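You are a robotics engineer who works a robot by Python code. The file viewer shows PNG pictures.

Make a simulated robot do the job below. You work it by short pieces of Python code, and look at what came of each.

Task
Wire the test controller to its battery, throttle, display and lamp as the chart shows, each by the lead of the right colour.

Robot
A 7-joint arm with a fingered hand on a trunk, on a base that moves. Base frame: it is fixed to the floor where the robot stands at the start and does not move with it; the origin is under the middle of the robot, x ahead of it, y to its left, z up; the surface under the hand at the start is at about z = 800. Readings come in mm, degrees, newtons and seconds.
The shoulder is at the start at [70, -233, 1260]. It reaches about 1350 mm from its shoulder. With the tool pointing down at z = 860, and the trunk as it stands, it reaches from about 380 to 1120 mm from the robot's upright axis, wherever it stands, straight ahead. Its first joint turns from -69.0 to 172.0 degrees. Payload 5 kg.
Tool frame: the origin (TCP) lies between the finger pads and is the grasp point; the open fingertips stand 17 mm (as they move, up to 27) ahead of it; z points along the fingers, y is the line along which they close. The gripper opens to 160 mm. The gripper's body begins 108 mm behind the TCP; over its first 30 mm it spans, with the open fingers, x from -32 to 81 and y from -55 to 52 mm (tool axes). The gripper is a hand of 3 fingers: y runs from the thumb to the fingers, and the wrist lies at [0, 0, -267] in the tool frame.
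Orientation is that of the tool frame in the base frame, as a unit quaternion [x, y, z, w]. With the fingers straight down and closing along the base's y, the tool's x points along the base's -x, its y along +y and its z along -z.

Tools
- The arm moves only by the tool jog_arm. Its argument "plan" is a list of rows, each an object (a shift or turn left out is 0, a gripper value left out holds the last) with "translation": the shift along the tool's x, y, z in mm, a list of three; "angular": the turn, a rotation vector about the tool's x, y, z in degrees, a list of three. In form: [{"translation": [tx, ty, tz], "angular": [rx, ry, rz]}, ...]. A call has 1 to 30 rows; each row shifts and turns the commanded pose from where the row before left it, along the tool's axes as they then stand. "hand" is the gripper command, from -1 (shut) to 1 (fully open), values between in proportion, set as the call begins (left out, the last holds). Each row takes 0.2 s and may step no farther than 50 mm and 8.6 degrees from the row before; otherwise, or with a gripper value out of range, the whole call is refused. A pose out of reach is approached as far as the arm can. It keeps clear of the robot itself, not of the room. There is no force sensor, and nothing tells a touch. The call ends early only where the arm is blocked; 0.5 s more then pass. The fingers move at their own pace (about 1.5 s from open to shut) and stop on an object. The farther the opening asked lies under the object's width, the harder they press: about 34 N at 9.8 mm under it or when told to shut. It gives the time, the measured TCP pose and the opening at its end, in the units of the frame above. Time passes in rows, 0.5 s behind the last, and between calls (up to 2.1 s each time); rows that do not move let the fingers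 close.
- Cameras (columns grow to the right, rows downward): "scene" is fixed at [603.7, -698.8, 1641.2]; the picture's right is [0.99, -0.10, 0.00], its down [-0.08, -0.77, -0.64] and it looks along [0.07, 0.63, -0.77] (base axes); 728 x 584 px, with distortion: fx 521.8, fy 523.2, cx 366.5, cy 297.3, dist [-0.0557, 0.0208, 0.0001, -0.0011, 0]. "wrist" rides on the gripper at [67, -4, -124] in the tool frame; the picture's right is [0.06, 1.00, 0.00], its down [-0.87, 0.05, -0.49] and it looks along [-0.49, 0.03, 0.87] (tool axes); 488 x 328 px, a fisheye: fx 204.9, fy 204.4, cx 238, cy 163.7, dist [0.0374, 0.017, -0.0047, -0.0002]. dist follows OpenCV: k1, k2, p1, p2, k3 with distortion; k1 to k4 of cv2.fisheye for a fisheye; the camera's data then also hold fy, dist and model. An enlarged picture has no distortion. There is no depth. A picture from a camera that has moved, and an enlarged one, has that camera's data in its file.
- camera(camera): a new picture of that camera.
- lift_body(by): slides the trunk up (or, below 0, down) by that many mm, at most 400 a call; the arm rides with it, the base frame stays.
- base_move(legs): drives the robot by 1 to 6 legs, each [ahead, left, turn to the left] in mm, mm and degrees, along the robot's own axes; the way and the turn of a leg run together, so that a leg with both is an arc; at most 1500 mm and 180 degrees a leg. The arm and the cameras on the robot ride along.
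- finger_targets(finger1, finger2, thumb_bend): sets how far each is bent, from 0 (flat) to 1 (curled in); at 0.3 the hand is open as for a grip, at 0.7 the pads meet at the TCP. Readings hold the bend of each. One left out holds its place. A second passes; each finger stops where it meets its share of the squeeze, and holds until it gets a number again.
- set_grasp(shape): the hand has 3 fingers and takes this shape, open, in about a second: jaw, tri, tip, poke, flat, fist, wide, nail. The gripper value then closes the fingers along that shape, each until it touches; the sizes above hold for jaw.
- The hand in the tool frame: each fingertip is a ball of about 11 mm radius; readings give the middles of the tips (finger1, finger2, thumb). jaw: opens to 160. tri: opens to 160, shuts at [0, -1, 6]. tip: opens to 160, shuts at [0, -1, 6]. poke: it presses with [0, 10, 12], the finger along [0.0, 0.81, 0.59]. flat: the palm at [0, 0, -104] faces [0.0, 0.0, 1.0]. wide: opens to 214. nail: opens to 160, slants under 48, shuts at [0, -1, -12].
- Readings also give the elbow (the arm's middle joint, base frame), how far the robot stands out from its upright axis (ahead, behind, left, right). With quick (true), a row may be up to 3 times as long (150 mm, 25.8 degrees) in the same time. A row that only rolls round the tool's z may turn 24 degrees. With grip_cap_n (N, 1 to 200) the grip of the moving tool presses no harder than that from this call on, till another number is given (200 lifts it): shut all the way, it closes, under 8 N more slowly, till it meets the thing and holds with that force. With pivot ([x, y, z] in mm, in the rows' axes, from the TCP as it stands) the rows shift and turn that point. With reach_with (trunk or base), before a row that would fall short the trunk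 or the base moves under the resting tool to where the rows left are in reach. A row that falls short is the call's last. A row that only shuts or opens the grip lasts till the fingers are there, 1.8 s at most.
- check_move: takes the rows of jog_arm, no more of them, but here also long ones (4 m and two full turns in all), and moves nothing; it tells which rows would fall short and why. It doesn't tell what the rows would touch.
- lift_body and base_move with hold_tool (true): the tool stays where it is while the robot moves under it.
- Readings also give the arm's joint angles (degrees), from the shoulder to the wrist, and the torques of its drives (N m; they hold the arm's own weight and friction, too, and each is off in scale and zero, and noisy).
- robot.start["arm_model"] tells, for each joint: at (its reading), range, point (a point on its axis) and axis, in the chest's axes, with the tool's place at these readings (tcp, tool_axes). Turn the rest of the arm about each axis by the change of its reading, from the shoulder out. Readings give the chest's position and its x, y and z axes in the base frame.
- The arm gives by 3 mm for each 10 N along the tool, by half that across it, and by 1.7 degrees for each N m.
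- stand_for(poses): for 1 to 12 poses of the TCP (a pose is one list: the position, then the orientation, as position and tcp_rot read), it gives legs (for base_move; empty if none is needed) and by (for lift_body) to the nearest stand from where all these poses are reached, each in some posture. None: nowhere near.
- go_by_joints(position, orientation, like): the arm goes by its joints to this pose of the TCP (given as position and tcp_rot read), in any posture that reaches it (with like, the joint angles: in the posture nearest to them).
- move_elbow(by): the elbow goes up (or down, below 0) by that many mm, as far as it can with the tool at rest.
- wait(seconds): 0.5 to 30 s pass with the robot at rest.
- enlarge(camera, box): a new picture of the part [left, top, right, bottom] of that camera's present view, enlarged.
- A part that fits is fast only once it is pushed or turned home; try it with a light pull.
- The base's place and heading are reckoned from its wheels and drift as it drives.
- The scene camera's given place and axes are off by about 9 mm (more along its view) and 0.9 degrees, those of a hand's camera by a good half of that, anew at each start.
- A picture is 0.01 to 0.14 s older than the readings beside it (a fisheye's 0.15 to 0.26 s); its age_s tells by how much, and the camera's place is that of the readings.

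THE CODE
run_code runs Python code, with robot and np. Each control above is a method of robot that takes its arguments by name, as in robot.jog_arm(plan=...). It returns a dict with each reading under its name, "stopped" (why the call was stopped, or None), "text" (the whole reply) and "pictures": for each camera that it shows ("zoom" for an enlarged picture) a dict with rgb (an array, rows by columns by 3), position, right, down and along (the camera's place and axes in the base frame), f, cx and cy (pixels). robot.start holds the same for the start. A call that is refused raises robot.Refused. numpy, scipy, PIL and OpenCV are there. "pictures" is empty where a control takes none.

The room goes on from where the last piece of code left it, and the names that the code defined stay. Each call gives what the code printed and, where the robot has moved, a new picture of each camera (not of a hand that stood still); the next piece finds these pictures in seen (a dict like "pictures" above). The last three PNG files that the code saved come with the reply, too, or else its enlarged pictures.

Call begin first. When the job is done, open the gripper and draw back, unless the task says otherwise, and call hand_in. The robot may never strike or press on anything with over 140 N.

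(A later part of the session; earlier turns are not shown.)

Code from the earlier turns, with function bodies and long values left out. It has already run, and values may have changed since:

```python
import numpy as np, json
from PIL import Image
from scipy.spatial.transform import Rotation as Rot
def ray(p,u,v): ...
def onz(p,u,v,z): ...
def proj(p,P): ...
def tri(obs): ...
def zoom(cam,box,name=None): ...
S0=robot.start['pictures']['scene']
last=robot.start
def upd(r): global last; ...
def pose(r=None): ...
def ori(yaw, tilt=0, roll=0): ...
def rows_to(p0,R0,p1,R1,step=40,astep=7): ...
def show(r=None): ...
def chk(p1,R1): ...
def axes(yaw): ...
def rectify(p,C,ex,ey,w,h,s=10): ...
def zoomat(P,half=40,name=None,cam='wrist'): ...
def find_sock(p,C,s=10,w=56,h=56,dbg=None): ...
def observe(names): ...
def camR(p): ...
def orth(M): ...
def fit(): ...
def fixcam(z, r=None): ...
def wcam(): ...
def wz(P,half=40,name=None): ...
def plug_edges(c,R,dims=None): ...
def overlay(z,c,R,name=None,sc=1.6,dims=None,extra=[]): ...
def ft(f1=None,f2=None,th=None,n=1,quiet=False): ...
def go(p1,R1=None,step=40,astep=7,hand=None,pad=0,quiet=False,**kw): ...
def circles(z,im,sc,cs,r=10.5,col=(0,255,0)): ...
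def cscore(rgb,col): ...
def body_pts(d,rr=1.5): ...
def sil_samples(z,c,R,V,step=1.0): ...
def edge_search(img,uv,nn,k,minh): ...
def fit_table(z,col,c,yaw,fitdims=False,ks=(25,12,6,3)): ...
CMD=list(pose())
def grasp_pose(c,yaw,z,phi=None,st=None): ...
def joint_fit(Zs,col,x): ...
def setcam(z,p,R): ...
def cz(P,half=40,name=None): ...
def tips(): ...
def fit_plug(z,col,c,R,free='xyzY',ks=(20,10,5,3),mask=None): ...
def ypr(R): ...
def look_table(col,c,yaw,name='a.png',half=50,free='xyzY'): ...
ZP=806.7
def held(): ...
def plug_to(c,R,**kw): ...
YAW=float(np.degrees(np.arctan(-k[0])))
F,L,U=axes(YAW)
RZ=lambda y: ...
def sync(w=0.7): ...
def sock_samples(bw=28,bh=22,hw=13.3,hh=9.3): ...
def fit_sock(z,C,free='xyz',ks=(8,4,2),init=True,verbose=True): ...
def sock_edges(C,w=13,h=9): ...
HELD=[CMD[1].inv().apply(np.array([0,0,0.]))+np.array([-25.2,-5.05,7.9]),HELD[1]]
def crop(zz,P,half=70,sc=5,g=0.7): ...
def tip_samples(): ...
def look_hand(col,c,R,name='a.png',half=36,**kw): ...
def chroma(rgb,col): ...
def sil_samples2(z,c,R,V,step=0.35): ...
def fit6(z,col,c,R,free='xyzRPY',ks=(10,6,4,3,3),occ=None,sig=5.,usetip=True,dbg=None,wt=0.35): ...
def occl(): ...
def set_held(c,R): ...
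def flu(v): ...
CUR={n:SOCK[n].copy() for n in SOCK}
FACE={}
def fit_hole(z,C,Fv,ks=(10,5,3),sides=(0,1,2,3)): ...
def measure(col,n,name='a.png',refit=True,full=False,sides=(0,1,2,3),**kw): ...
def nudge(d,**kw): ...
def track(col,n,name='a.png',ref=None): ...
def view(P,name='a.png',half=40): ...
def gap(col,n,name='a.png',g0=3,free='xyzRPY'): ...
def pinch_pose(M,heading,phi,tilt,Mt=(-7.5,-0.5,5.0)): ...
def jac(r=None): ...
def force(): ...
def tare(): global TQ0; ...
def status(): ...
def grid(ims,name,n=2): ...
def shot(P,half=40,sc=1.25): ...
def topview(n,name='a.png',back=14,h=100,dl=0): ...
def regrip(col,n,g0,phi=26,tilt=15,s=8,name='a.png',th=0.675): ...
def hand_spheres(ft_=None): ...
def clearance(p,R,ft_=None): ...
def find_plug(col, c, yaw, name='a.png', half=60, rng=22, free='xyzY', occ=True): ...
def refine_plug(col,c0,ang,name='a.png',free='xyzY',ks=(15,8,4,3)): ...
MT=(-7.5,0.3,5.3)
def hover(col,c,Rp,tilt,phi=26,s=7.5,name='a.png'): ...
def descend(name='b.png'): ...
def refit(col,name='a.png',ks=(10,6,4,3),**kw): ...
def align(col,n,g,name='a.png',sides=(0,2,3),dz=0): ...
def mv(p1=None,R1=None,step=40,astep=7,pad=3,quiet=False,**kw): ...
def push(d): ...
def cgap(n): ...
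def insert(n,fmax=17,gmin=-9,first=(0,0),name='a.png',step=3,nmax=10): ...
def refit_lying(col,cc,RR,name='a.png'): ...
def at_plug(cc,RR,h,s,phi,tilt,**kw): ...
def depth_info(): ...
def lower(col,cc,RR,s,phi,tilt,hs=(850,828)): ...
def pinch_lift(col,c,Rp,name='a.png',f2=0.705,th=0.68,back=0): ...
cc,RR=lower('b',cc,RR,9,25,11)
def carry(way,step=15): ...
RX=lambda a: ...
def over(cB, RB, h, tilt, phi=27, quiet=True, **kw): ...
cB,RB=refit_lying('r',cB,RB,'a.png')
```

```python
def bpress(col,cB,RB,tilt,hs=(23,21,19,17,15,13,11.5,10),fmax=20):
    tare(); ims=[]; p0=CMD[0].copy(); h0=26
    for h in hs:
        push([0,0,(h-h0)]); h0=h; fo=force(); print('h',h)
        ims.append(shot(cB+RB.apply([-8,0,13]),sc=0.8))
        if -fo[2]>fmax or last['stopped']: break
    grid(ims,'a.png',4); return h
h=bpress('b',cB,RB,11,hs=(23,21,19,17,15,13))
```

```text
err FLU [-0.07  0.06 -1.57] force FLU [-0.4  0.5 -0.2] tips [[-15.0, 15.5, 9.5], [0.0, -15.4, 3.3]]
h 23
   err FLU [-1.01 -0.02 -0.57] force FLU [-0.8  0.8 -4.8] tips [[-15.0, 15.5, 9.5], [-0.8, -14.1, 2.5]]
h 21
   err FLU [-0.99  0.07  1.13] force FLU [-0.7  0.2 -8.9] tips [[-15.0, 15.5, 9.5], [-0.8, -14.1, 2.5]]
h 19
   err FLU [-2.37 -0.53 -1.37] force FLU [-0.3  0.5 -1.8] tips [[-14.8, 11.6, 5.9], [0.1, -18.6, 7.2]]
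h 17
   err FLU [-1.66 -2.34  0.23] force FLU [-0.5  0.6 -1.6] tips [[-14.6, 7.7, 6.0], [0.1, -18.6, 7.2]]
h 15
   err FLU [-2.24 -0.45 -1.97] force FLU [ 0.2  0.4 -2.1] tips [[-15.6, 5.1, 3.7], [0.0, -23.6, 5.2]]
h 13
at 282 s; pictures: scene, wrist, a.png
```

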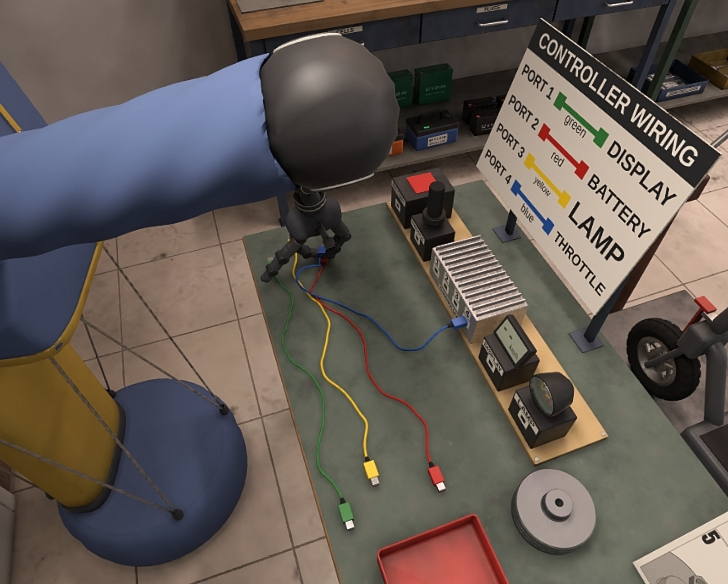

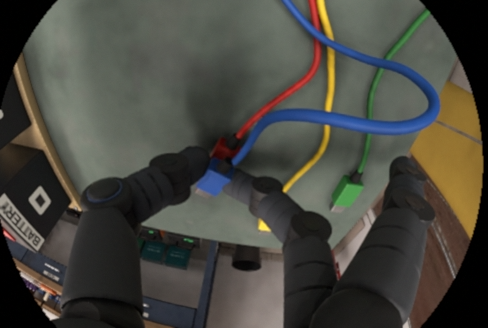

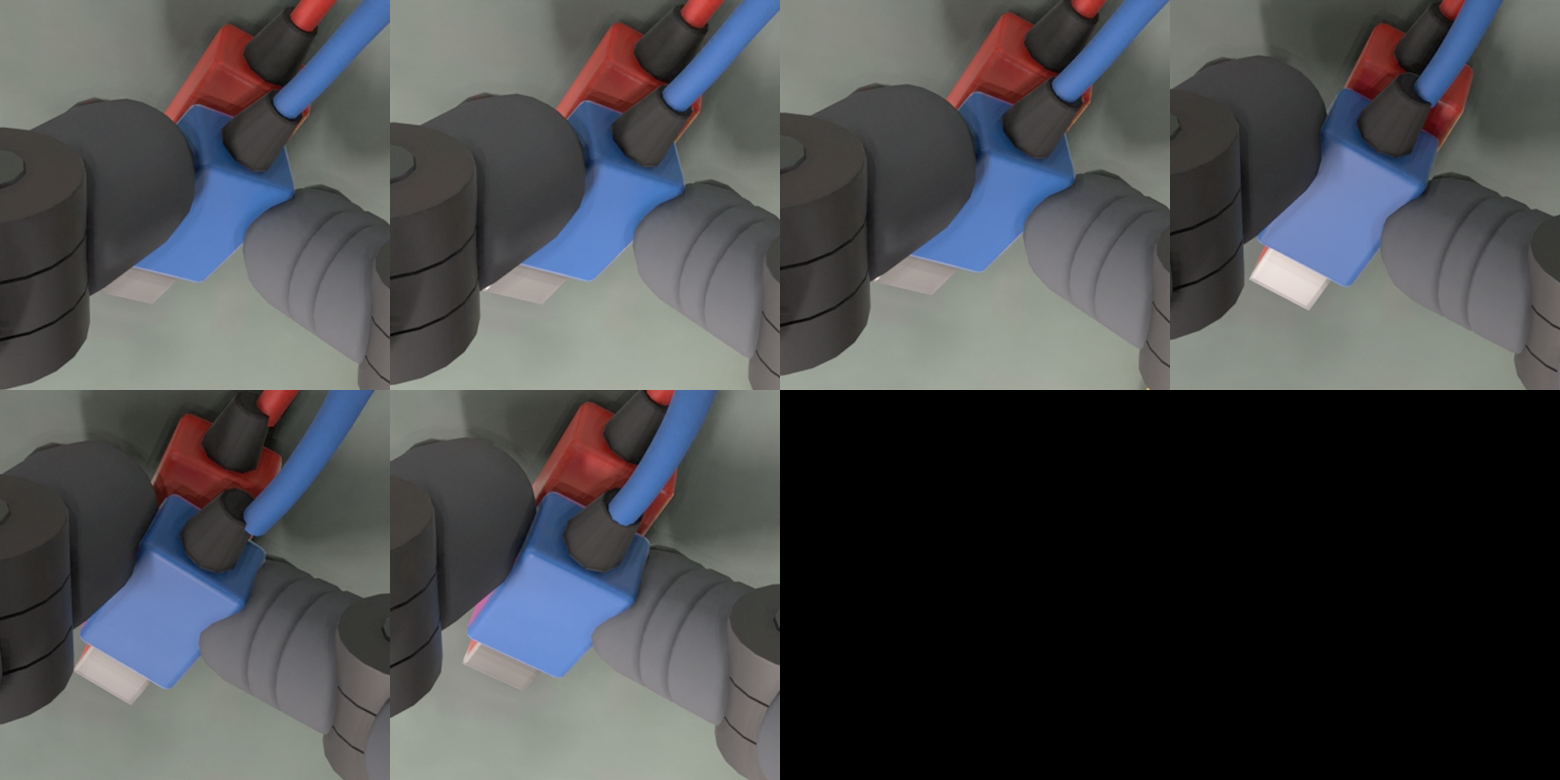

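```python
for i in range(3):
    upd(robot.wait(seconds=0.7)); print(last['bend'],last['fingertips'][1:],force().round(1))
t=np.array(last['fingertips']); Mw=CMD[0]+CMD[1].apply((t[1]+t[2])/2)
set_held(Mw+RB.apply([18,0,0]),RB*Rot.from_euler('z',-4,degrees=True))
refit('b','a.png',ks=(35,20,10,5,3)); depth_info()
zoomat(cB,30,'c.png',cam='scene')
```

```text
[0.0, 0.67, 0.69] [[-15.3, 15.2, 8.1], [0.0, -12.8, 3.9]] [-0.5  0.  -2.6]
[0.0, 0.67, 0.69] [[-15.3, 15.2, 8.1], [0.1, -12.0, 3.0]] [-0.3  0.  -2.5]
[0.0, 0.67, 0.69] [[-15.3, 15.2, 8.1], [0.1, -12.0, 3.0]] [-0.2 -0.1 -0.9]
plug [583.74 146.49 821.45] [72.22  0.68 -0.39] [85, 1.09] in tool [-26.83  -7.56   9.91]
plug [583.61 143.78 822.51] [ 72.39   3.82 -13.05] [152, 0.14, 0.03, 0.24, 0.27] in tool [-24.5   -6.76   8.37]
   finger2/thumb: s [8.6 9.9] lat [ 13.7 -17.9] below top [ 8.  10.3] hand vs plug [-15.2  14.   30.8]
at 286 s; pictures: scene, wrist, a.png, c.png
```

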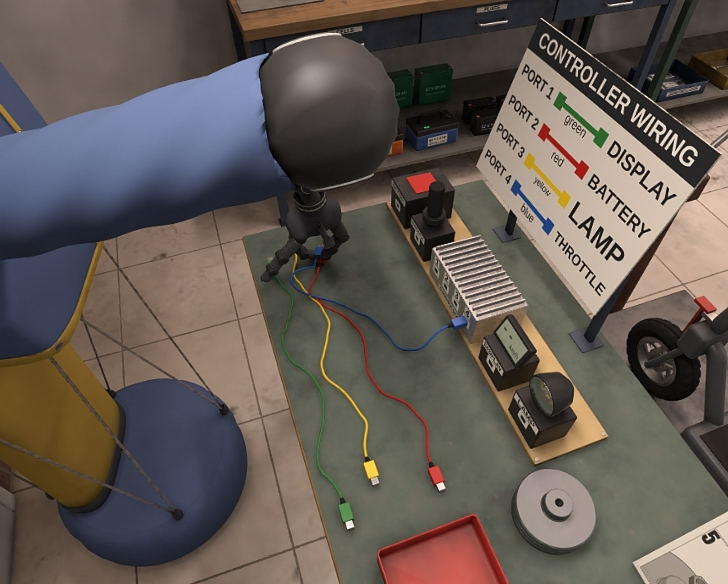

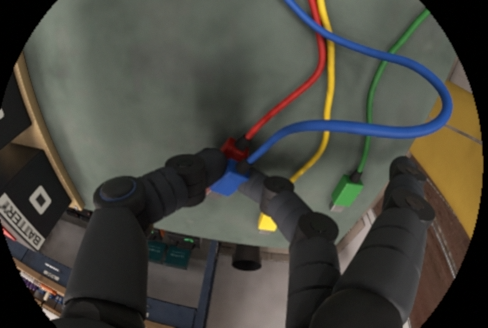

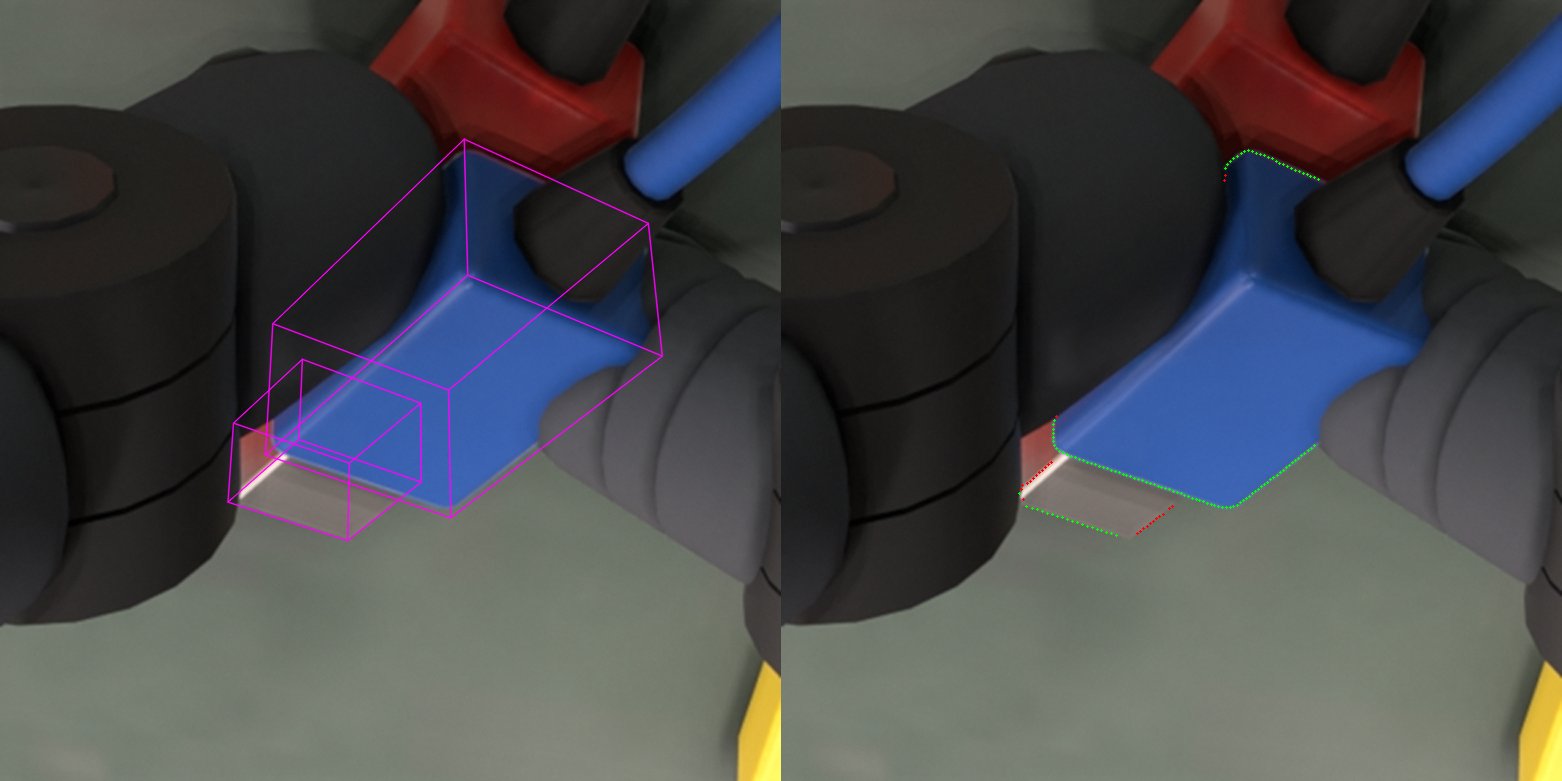

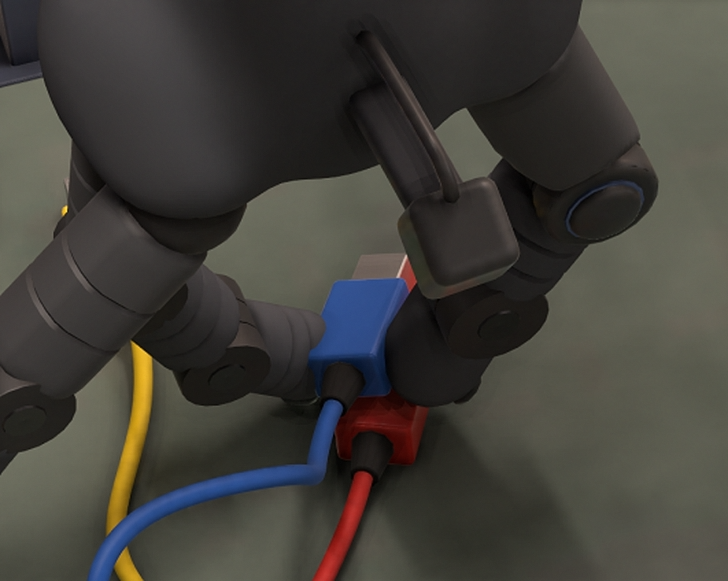

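```python
push([0,0,1.5])
for f2 in (0.725,0.745):
    ft(None,f2,None,quiet=True); upd(robot.wait(seconds=1.0)); print(f2,last['bend'],last['fingertips'][1:],force().round(1))
    refit('b','a.png',ks=(25,15,8,5,3)); depth_info()
    if abs(ypr(held()[1])[2])<4: break
```

```text
err FLU [-2.22  1.39 -1.37] force FLU [-0.4  0.1 -0.4] tips [[-15.3, 15.2, 8.1], [0.1, -12.0, 3.0]]
0.725 [0.0, 0.69, 0.68] [[-15.3, 15.0, 3.7], [-0.3, -13.1, 3.5]] [-0.8  0.  -0.9]
plug [584.6  140.64 824.19] [ 69.23   3.09 -13.24] [67, 0.06] in tool [-21.28  -6.85   7.63]
plug [583.8  145.66 818.11] [ 68.25  20.14 -11.88] [113, 0.08, 0.08, -0.43, -0.15] in tool [-25.2   -6.96  14.51]
   finger2/thumb: s [3.9 9.2] lat [ 10.7 -20.3] below top [ 5.6 10.1] hand vs plug [-31.7  12.3  32.1]
0.745 [0.0, 0.68, 0.69] [[-14.3, 14.0, 7.5], [-0.3, -12.0, 3.6]] [-1.2 -0.8 -3.1]
plug [585.01 144.31 818.06] [ 69.38  20.36 -11.49] [94, 0.36] in tool [-23.58  -7.74  14.35]
plug [585.2  143.07 819.1 ] [ 69.05  21.1  -12.77] [105, 0.06, 0.5, -0.34, 0.01] in tool [-22.52  -7.67  13.1 ]
   finger2/thumb: s [ 8.1 10.6] lat [ 12.9 -16.8] below top [ 9.  10.7] hand vs plug [-32.8  12.8  30.6]
at 292 s; pictures: scene, wrist, a.png
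```

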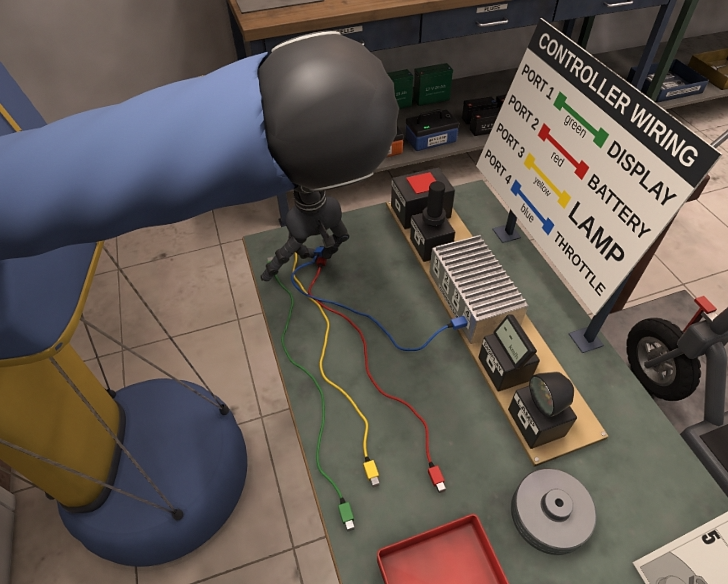

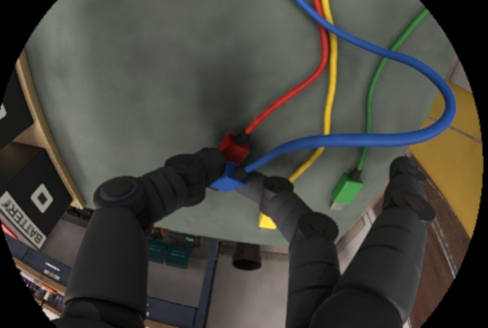

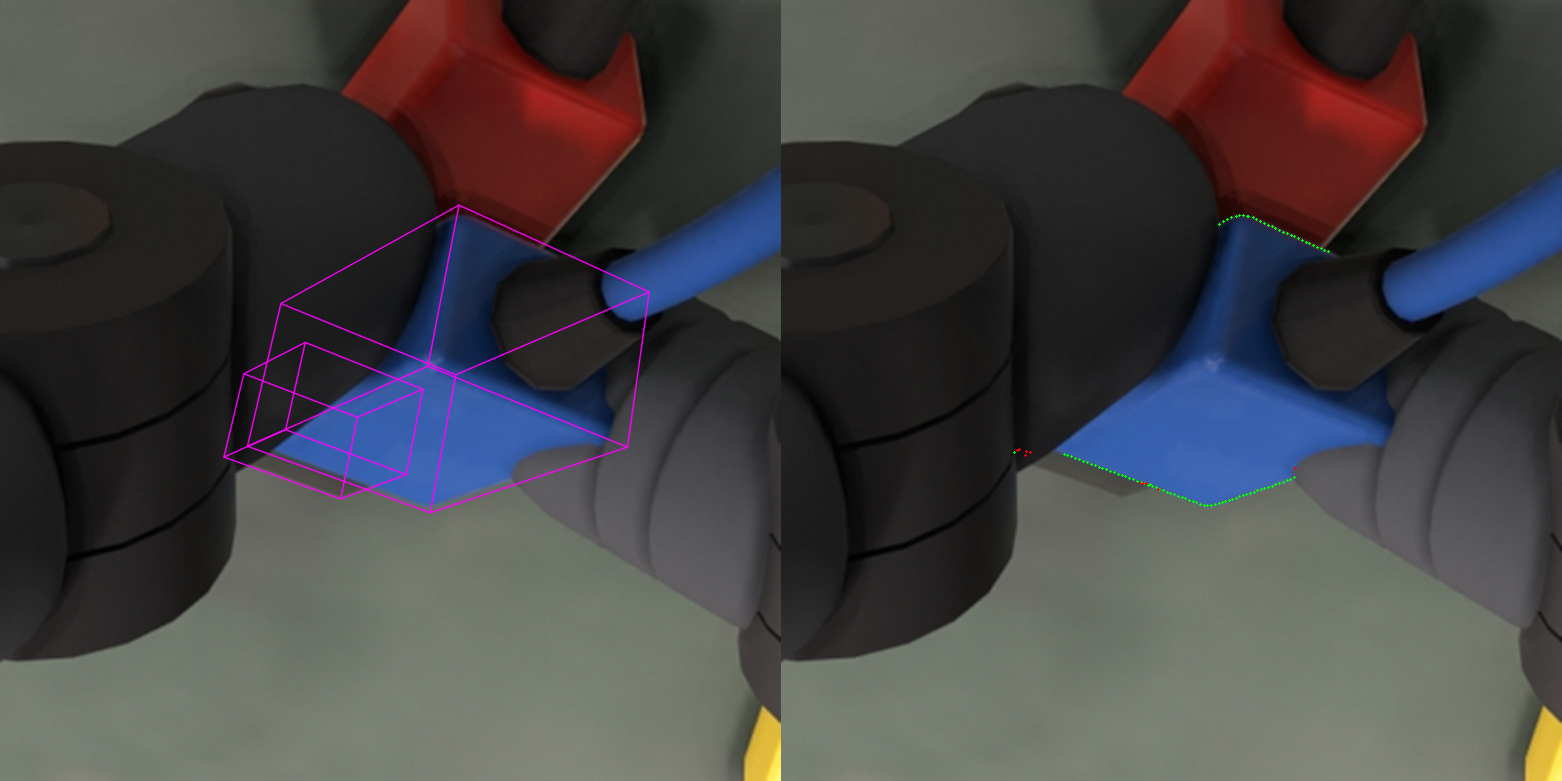

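```python
mv(CMD[0]+[0,0,45],step=6,quiet=True); print(last['fingertips'][1:])
c_,R_=held()
carry([([660,150,880],RZ(50)*Rot.from_euler('y',12,degrees=True)*RX(-8)),(CUR['T']-F*70+U*15,YAW)]); sync(0.6)
carry([(CUR['T']-F*50-U*8+L*6,YAW)])
refit('b','a.png'); depth_info()
C=measure('b','T','b.png',refit=False,full=True)
print([clearance(CUR['T']-F*g-(RZ(YAW)*HELD[1].inv()).apply(HELD[0]),RZ(YAW)*HELD[1].inv()) for g in (0,5)])
```

```text
[[-14.8, 15.9, 7.6], [0.7, -10.8, 3.3]]
at [723.02 105.14 869.79] [103.6, 21.0, -119.3, 122.7, -44.0, -32.5, 44.2] err [-1.84  0.83 -1.1 ] [[-14.8, 15.9, 7.6], [-1.1, -11.2, 2.7]]
at [741.12 115.55 846.79] [101.9, 19.8, -120.2, 119.0, -41.8, -32.1, 41.6] err [-1.55 -0.98 -0.6 ] [[-14.8, 15.9, 7.6], [-1.1, -11.2, 2.7]]
plug [741.65 111.87 846.79] [-0.68  0.    0.  ] [61, 1.28] in tool [-20.47 -10.6   12.11]
plug [739.93 116.56 845.18] [11.04  3.68 -3.97] [111, 0.14, 0.07, -0.18, 0.89] in tool [-21.63  -5.93  14.21]
   finger2/thumb: s [ 8.  11.9] lat [ 12.8 -17.6] below top [ 7.8 10.3] hand vs plug [-36.7  17.2  30. ]
sock [822.58 135.88 832.7 ] [None, None, (4, 0.61), None, (10, -0.13), None, None, (7, 0.01)]
front-socket FLU [-84.88   0.07  12.48] nose [-71.92  -0.42  11.64] ypr [-2.16  3.68 -3.97]
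[(-15.0, 1, 2), (-15.0, 1, 2)]
at 299 s; pictures: scene, wrist, a.png, b.png
```

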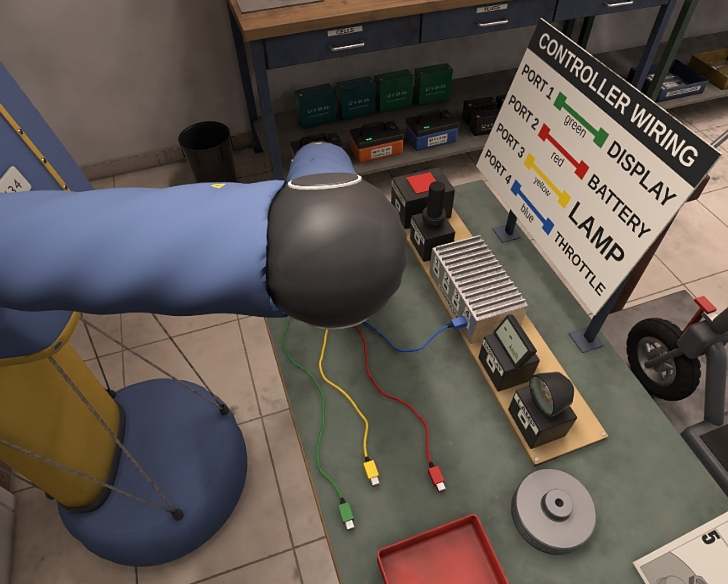

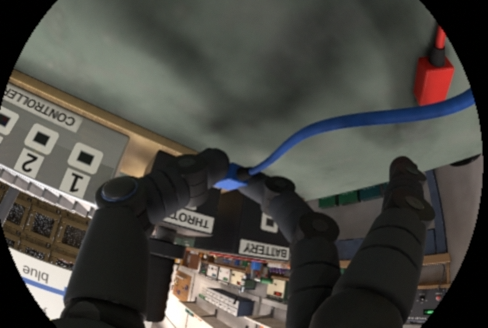

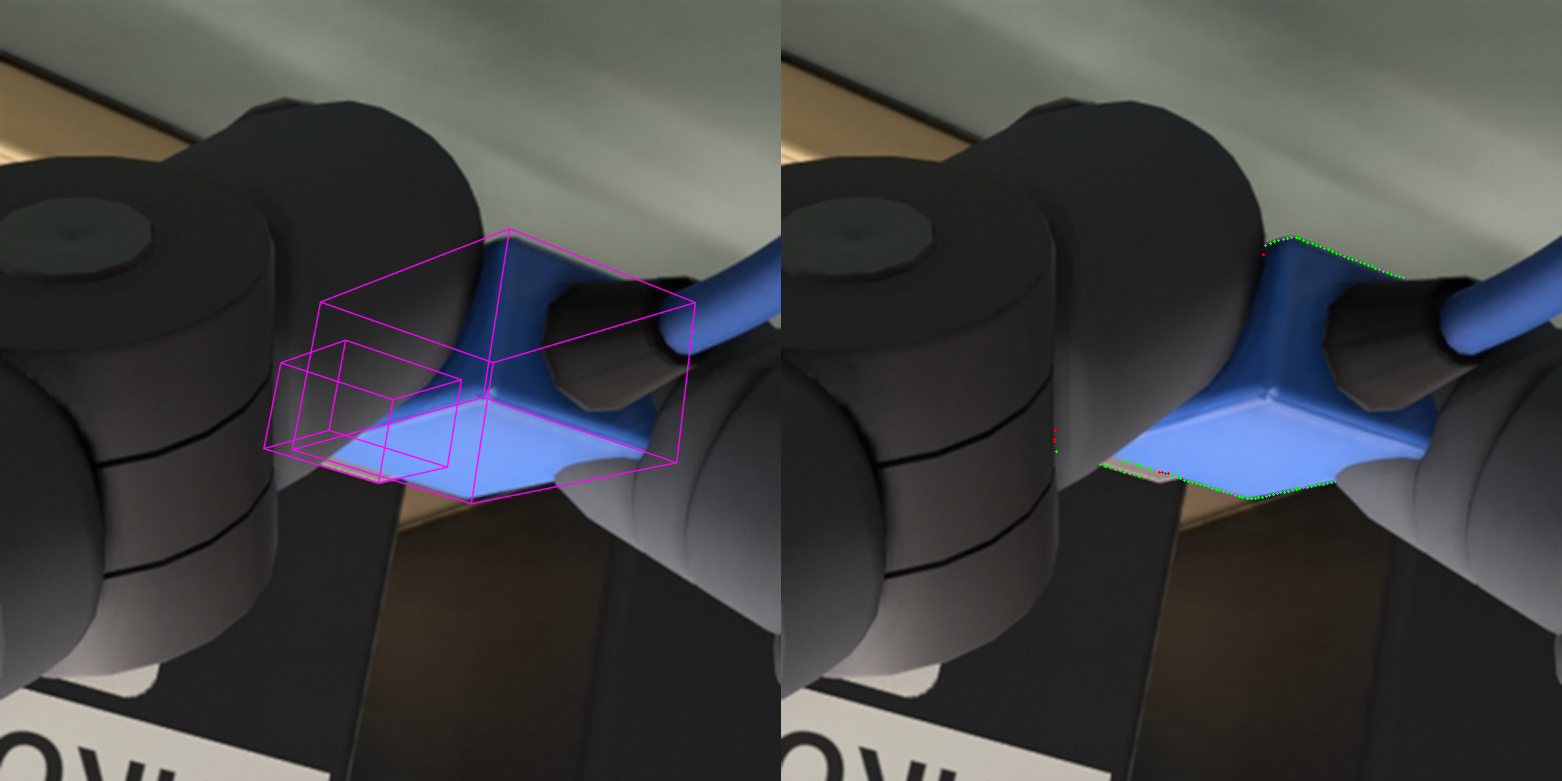

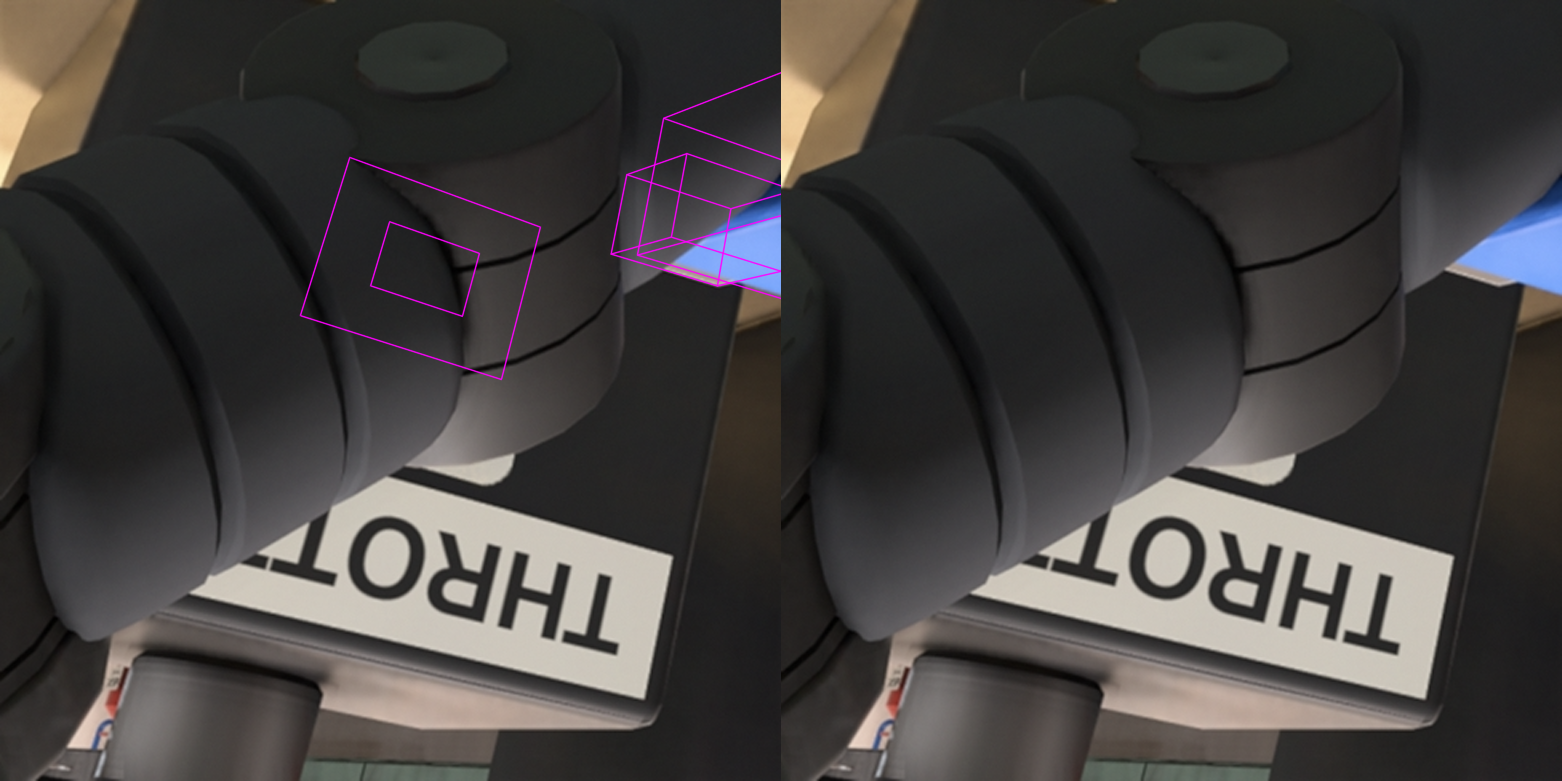

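```python
CUR['T']=np.array([791.3,120.7,854.3]); FACE['T']=CUR['T']@F
mv(*pinch_pose([715,135,850],YAW,28,10,MT),step=8,astep=4,quiet=True); sync(0.6)
mv(*pinch_pose([715,135,826],YAW,28,10,MT),step=6,quiet=True); tare()
for h in (822,819,817):
    mv(*pinch_pose([715,135,h],YAW,28,10,MT),quiet=True); fo=force(); print(h,fo.round(1),last['fingertips'][1:])
    if fo[2]<-2.5: break
ft(None,0.61,0.61,n=2)
mv(*pinch_pose([715,135,865],YAW,24,10,MT),step=8,quiet=True)
cc,RR=find_plug('b',np.array([730,135,ZP]),10,free='xyzRPY')
```

```text
822 [-0.8  0.   2.8] [[-14.8, 15.9, 7.6], [0.2, -10.5, 2.4]]
819 [-0.5 -0.   1.6] [[-14.8, 15.9, 7.6], [0.2, -10.5, 2.4]]
817 [ 0.3 -0.2  0.4] [[-15.0, 16.9, 8.0], [0.2, -10.5, 2.4]]
(None, 0.61, 0.61) [0.0, 0.61, 0.61] [[15.0, 126.0, -16.0], [-15.4, 29.2, 6.9], [-0.2, -30.4, 5.4]] 143.0
coarse [734.51 148.85 806.7 ] 7.9 32.2 14.8
plug [735.59 146.65 806.7 ] 7.7 [116, 0.08] | free [726.18 141.61 820.27] [ 8.69  2.72 14.78] [126, 0.05]
at 310 s; pictures: scene, wrist, a.png
```

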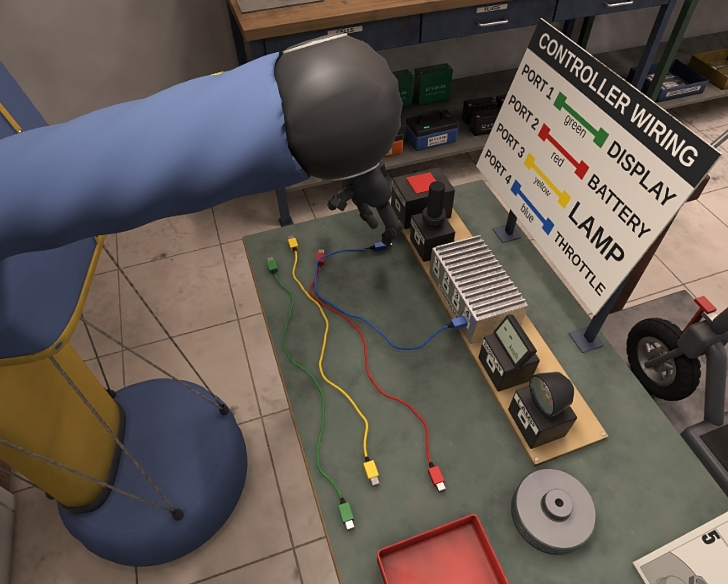

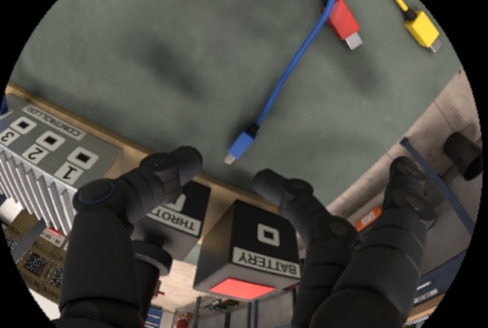

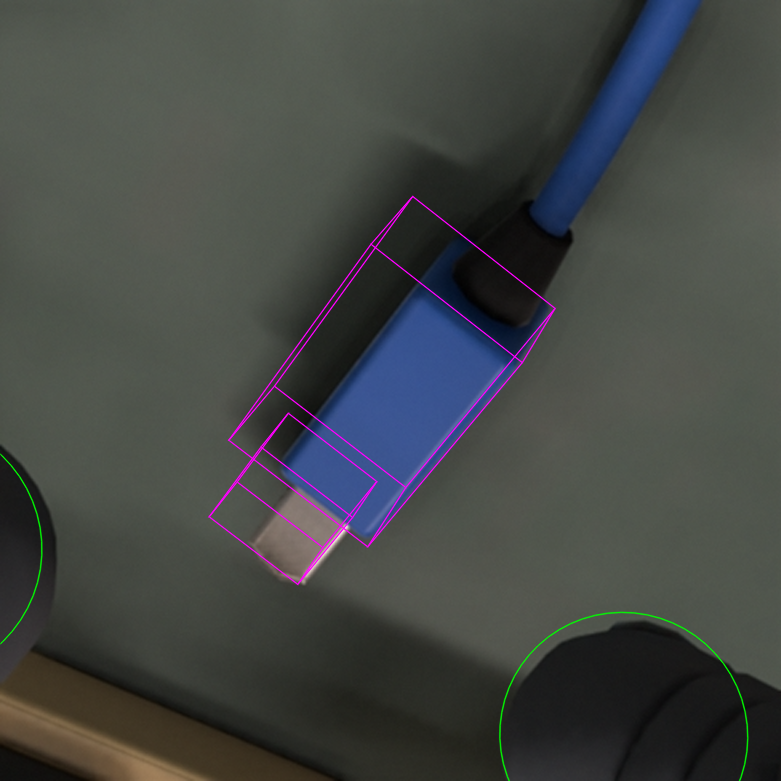

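```python
z=cz(np.array([725,145,809.]),42); res=[]
for roll in (-90,-75):
    cc,RR,q=fit6(z,'b',np.array([735,149,809.5]),RZ(8)*RX(roll),free='xyY',ks=(25,15,8,4),usetip=False,occ=occl())
    cc,RR,q=fit6(z,'b',cc,RR,ks=(10,6,4,3),sig=10,usetip=False,occ=occl()); print(cc,ypr(RR),q); res.append((cc,RR))
cc,RR=res[0]; Image.fromarray(overlay(z,cc,RR)).save('a.png')
yw=ypr(RR)[0]; a_,l_,_=axes(yw)
ft(None,0.6,0.52,n=2)
G=np.array(last['fingertips'][1]); mid=cc-a_*15
def f2_at(P,R): return P-R.apply(G),R
R=pinch_pose(mid,yw,24,6,MT)[1]
P=mid+l_*24; P[2]=850; mv(*f2_at(P,R),step=10,quiet=True)
P[2]=819.5; print(clearance(*f2_at(P,R))); mv(*f2_at(P,R),step=6,quiet=True); print(tips())
ims=[shot(mid,50,0.8)]
for d in (8,6,6):
    P=P-l_*d; mv(*f2_at(P,R),step=2,quiet=True); ims.append(shot(mid,50,0.8))
grid(ims,'b.png',4)
```

```text
[730.82 147.92 811.13] [  7.55  -0.7  -74.85] [235, 0.09]
[730.83 147.93 811.09] [  7.59  -0.59 -74.85] [235, 0.1]
(None, 0.6, 0.52) [0.0, 0.6, 0.47] [[15.0, 126.0, -16.0], [-14.5, 30.1, 7.2], [0.1, -46.8, 5.2]] 160.3
(30.8, 4, 2)
[[635.43 235.75 835.68]
 [712.8  169.74 819.5 ]
 [740.29  96.53 823.36]]
at 319 s; pictures: scene, wrist, a.png, b.png
```

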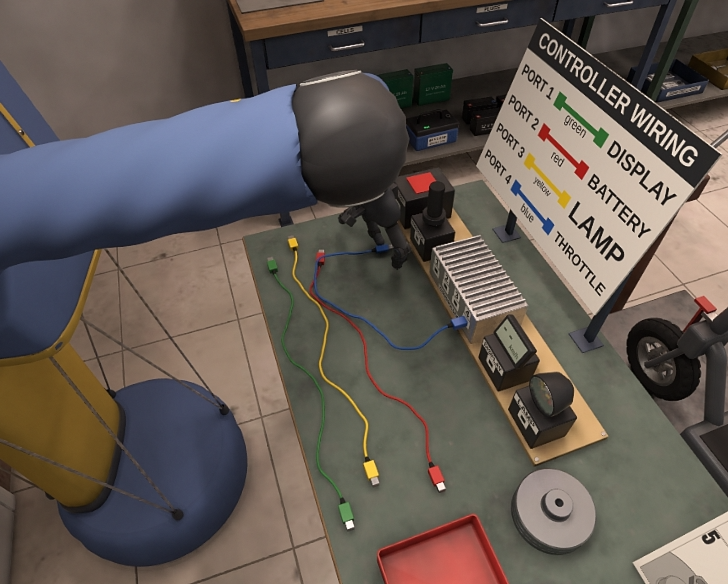

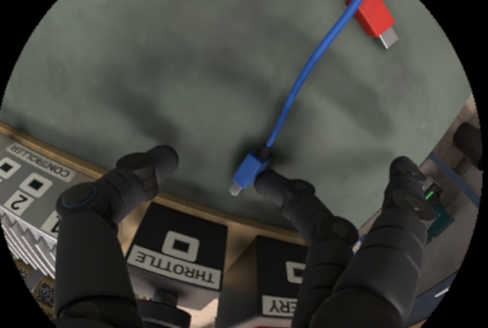

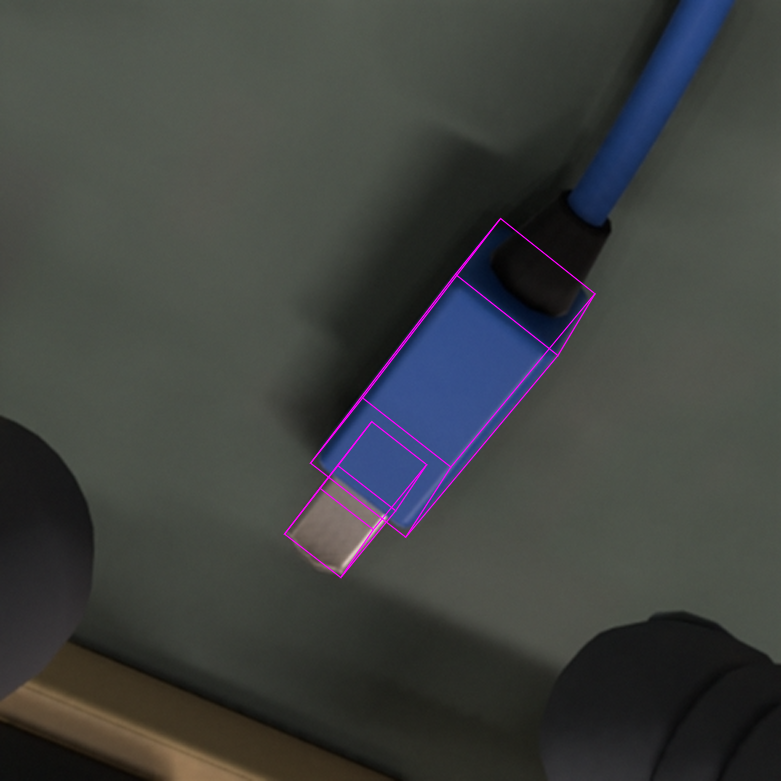

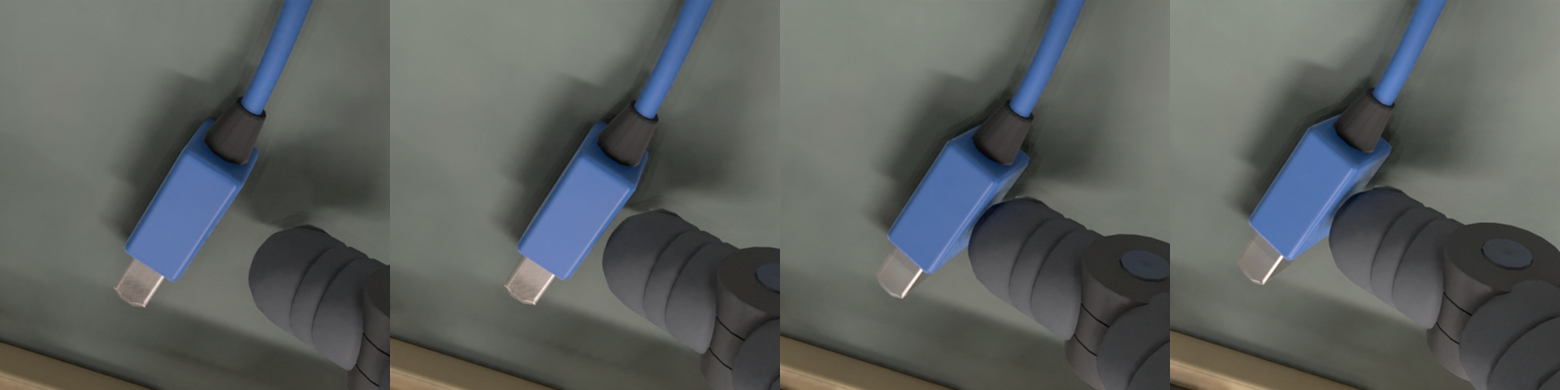

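```python
ims=[]
for d,dz in ((3,3),(5,2),(5,0),(3,-1)):
    P=P-l_*d+U*dz; mv(*f2_at(P,R),step=2,quiet=True); ims.append(shot(P-l_*6-U*12,50,0.8))
grid(ims,'b.png',4)
```

```text
at 325 s; pictures: scene, wrist, b.png
```

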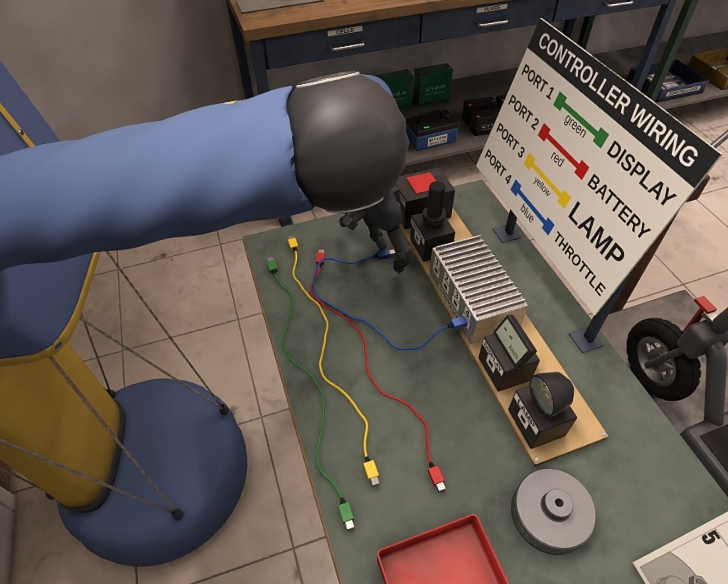

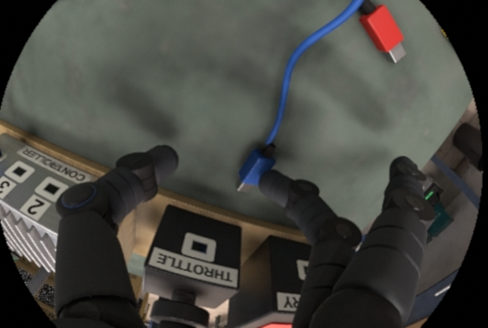

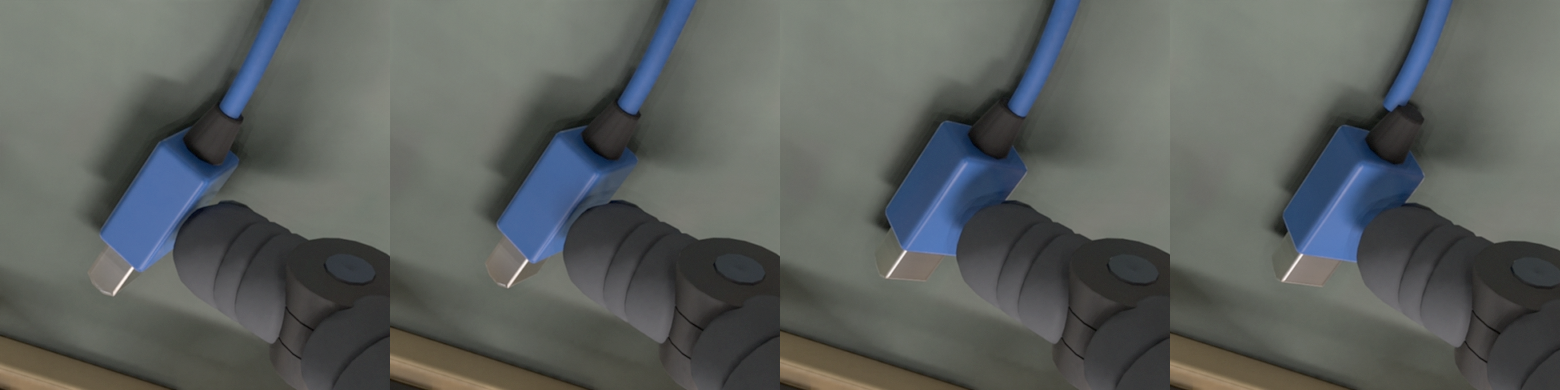

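```python
ims=[]; tare()
for d,dz in ((4,3),(6,1),(3,-2),(0,-2)):
    P=P-l_*d+U*dz; mv(*f2_at(P,R),step=2,quiet=True); print(P,force().round(1)); ims.append(shot(P-l_*2-U*14,50,0.8))
grid(ims,'b.png',4)
P=P+U*35+l_*15; mv(*f2_at(P,R),step=6,quiet=True)
cc,RR=find_plug('b',np.array([722,108,ZP]),8,free='xyzRPY')
```

```text
[718.06 130.09 826.5 ] [-1.1  0.2  3.1]
[718.85 124.14 827.5 ] [-0.7  0.4  2. ]
[719.24 121.16 825.5 ] [-1.7 -0.1  3.2]
[719.24 121.16 823.5 ] [-0.4  0.1 -0.5]
coarse [736.83 140.91 806.7 ] 5.6 32.1 15.5
plug [737.87 139.03 806.7 ] 5.5 [125, 0.11] | free [740.34 139.81 805.38] [ -3.47 -19.67   0.49] [134, 0.06]
at 333 s; pictures: scene, wrist, b.png, a.png
```

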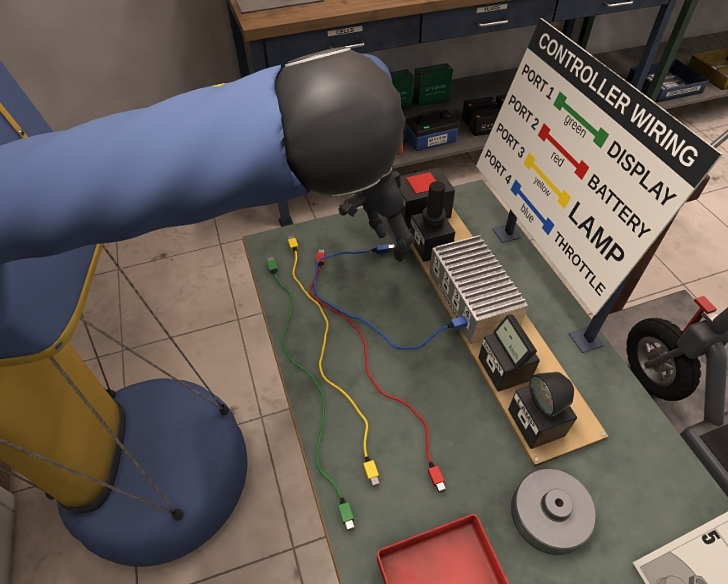

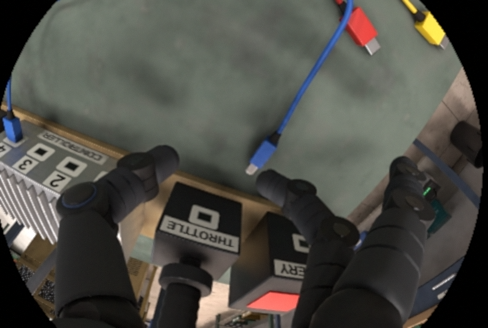

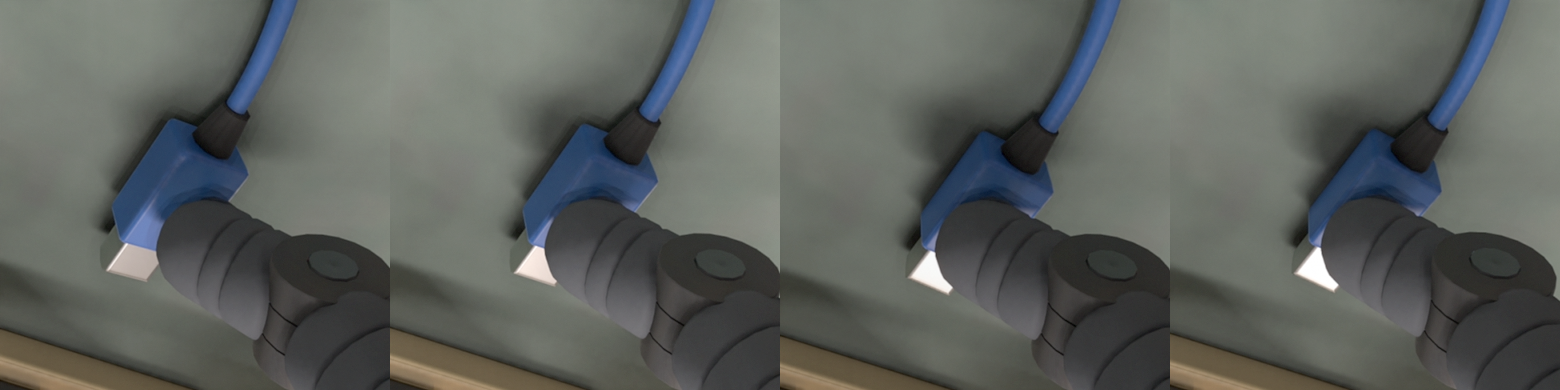

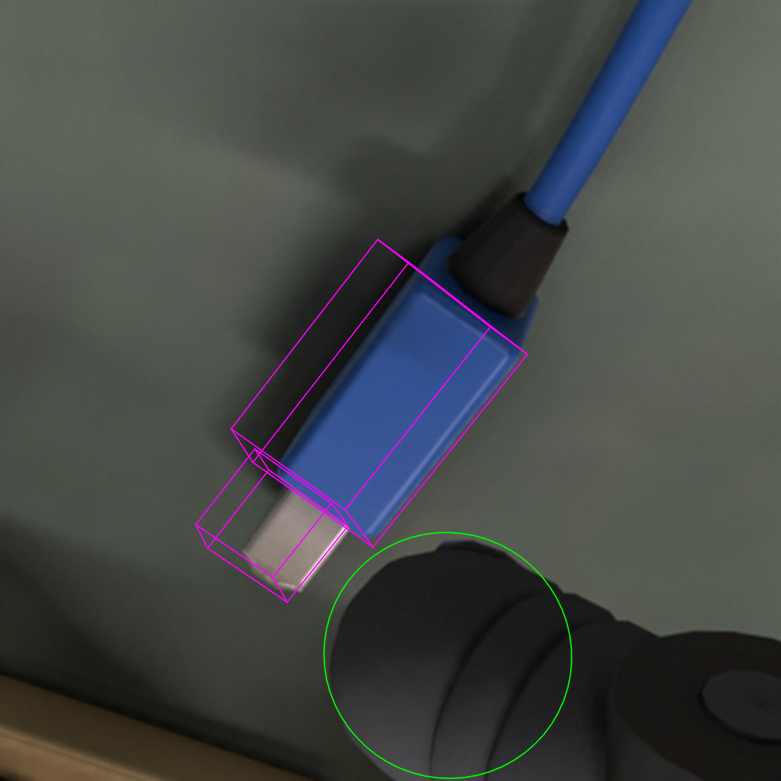

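```python
def fit_any(col,c,yaw,name='a.png',rolls=(0,-40,-75,40,75)):
    z=cz(c-axes(yaw)[0]*12,45); best=[]
    for roll in rolls:
        cc,RR,q=fit6(z,col,np.array([c[0],c[1],807+3*abs(np.sin(np.radians(roll)))]),RZ(yaw)*RX(roll),free='xyY',ks=(30,15,8,4),usetip=False,occ=occl())
        cc,RR,q=fit6(z,col,cc,RR,ks=(10,6,4,3),sig=10,usetip=False,occ=occl())
        if q[0]>0: best.append((q[0]-200*q[1],cc,RR,q))
    best.sort(key=lambda b:-b[0]); _,cc,RR,q=best[0]; print('plug',cc,ypr(RR),q)
    if name: Image.fromarray(overlay(z,cc,RR)).save(name)
    return cc,RR
cc,RR=fit_any('b',np.array([735,141,809.]),6,None,rolls=(-75,))
upd(robot.jog_arm(plan=[{}],grip_cap_n=18))
yw=ypr(RR)[0]; M=cc+RR.apply([-18,0,0])
mv(*pinch_pose([M[0],M[1],860],yw,29,3,MT),step=10,quiet=True)
ft(0.0,0.64,0.64,n=2)
cc,RR=refit_lying('b',cc,RR,None); yw=ypr(RR)[0]; M=cc+RR.apply([-18,0,0])
mv(*pinch_pose([M[0],M[1],816],yw,29,3,MT),step=6,quiet=True); view(cc,'a.png')
ft(None,None,0.685); ft(None,0.76,None); upd(robot.wait(seconds=1.5)); print(last['bend'],last['fingertips'][1:])
view(cc,'b.png')
mv(CMD[0]+[0,0,20],step=5,quiet=True); print(last['bend'],last['fingertips'][1:])
view(cc+U*20,'c.png')
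```

```text
plug [733.55 139.73 811.71] [  5.14  -0.69 -73.01] [234, 0.16]
(0.0, 0.64, 0.64) [0.0, 0.64, 0.64] [[15.0, 126.0, -16.0], [-15.2, 23.0, 6.4], [0.3, -23.6, 5.3]] 137.3
plug [733.48 139.03 811.7 ] [  6.05   0.24 -73.04] [233, 0.11]
(None, None, 0.685) [0.0, 0.64, 0.68] [[15.0, 126.0, -16.0], [-15.2, 23.0, 6.4], [0.7, -15.7, 4.8]] 130.0
(None, 0.76, None) [0.0, 0.72, 0.68] [[15.0, 126.0, -16.0], [-15.1, 9.0, -0.3], [0.1, -16.7, 4.6]] 130.6
[0.0, 0.72, 0.68] [[-15.1, 9.0, -0.3], [0.1, -16.7, 4.6]]
[0.0, 0.72, 0.68] [[-15.1, 9.0, -0.3], [0.1, -16.7, 4.6]]
at 344 s; pictures: scene, wrist, a.png, b.png, c.png
```

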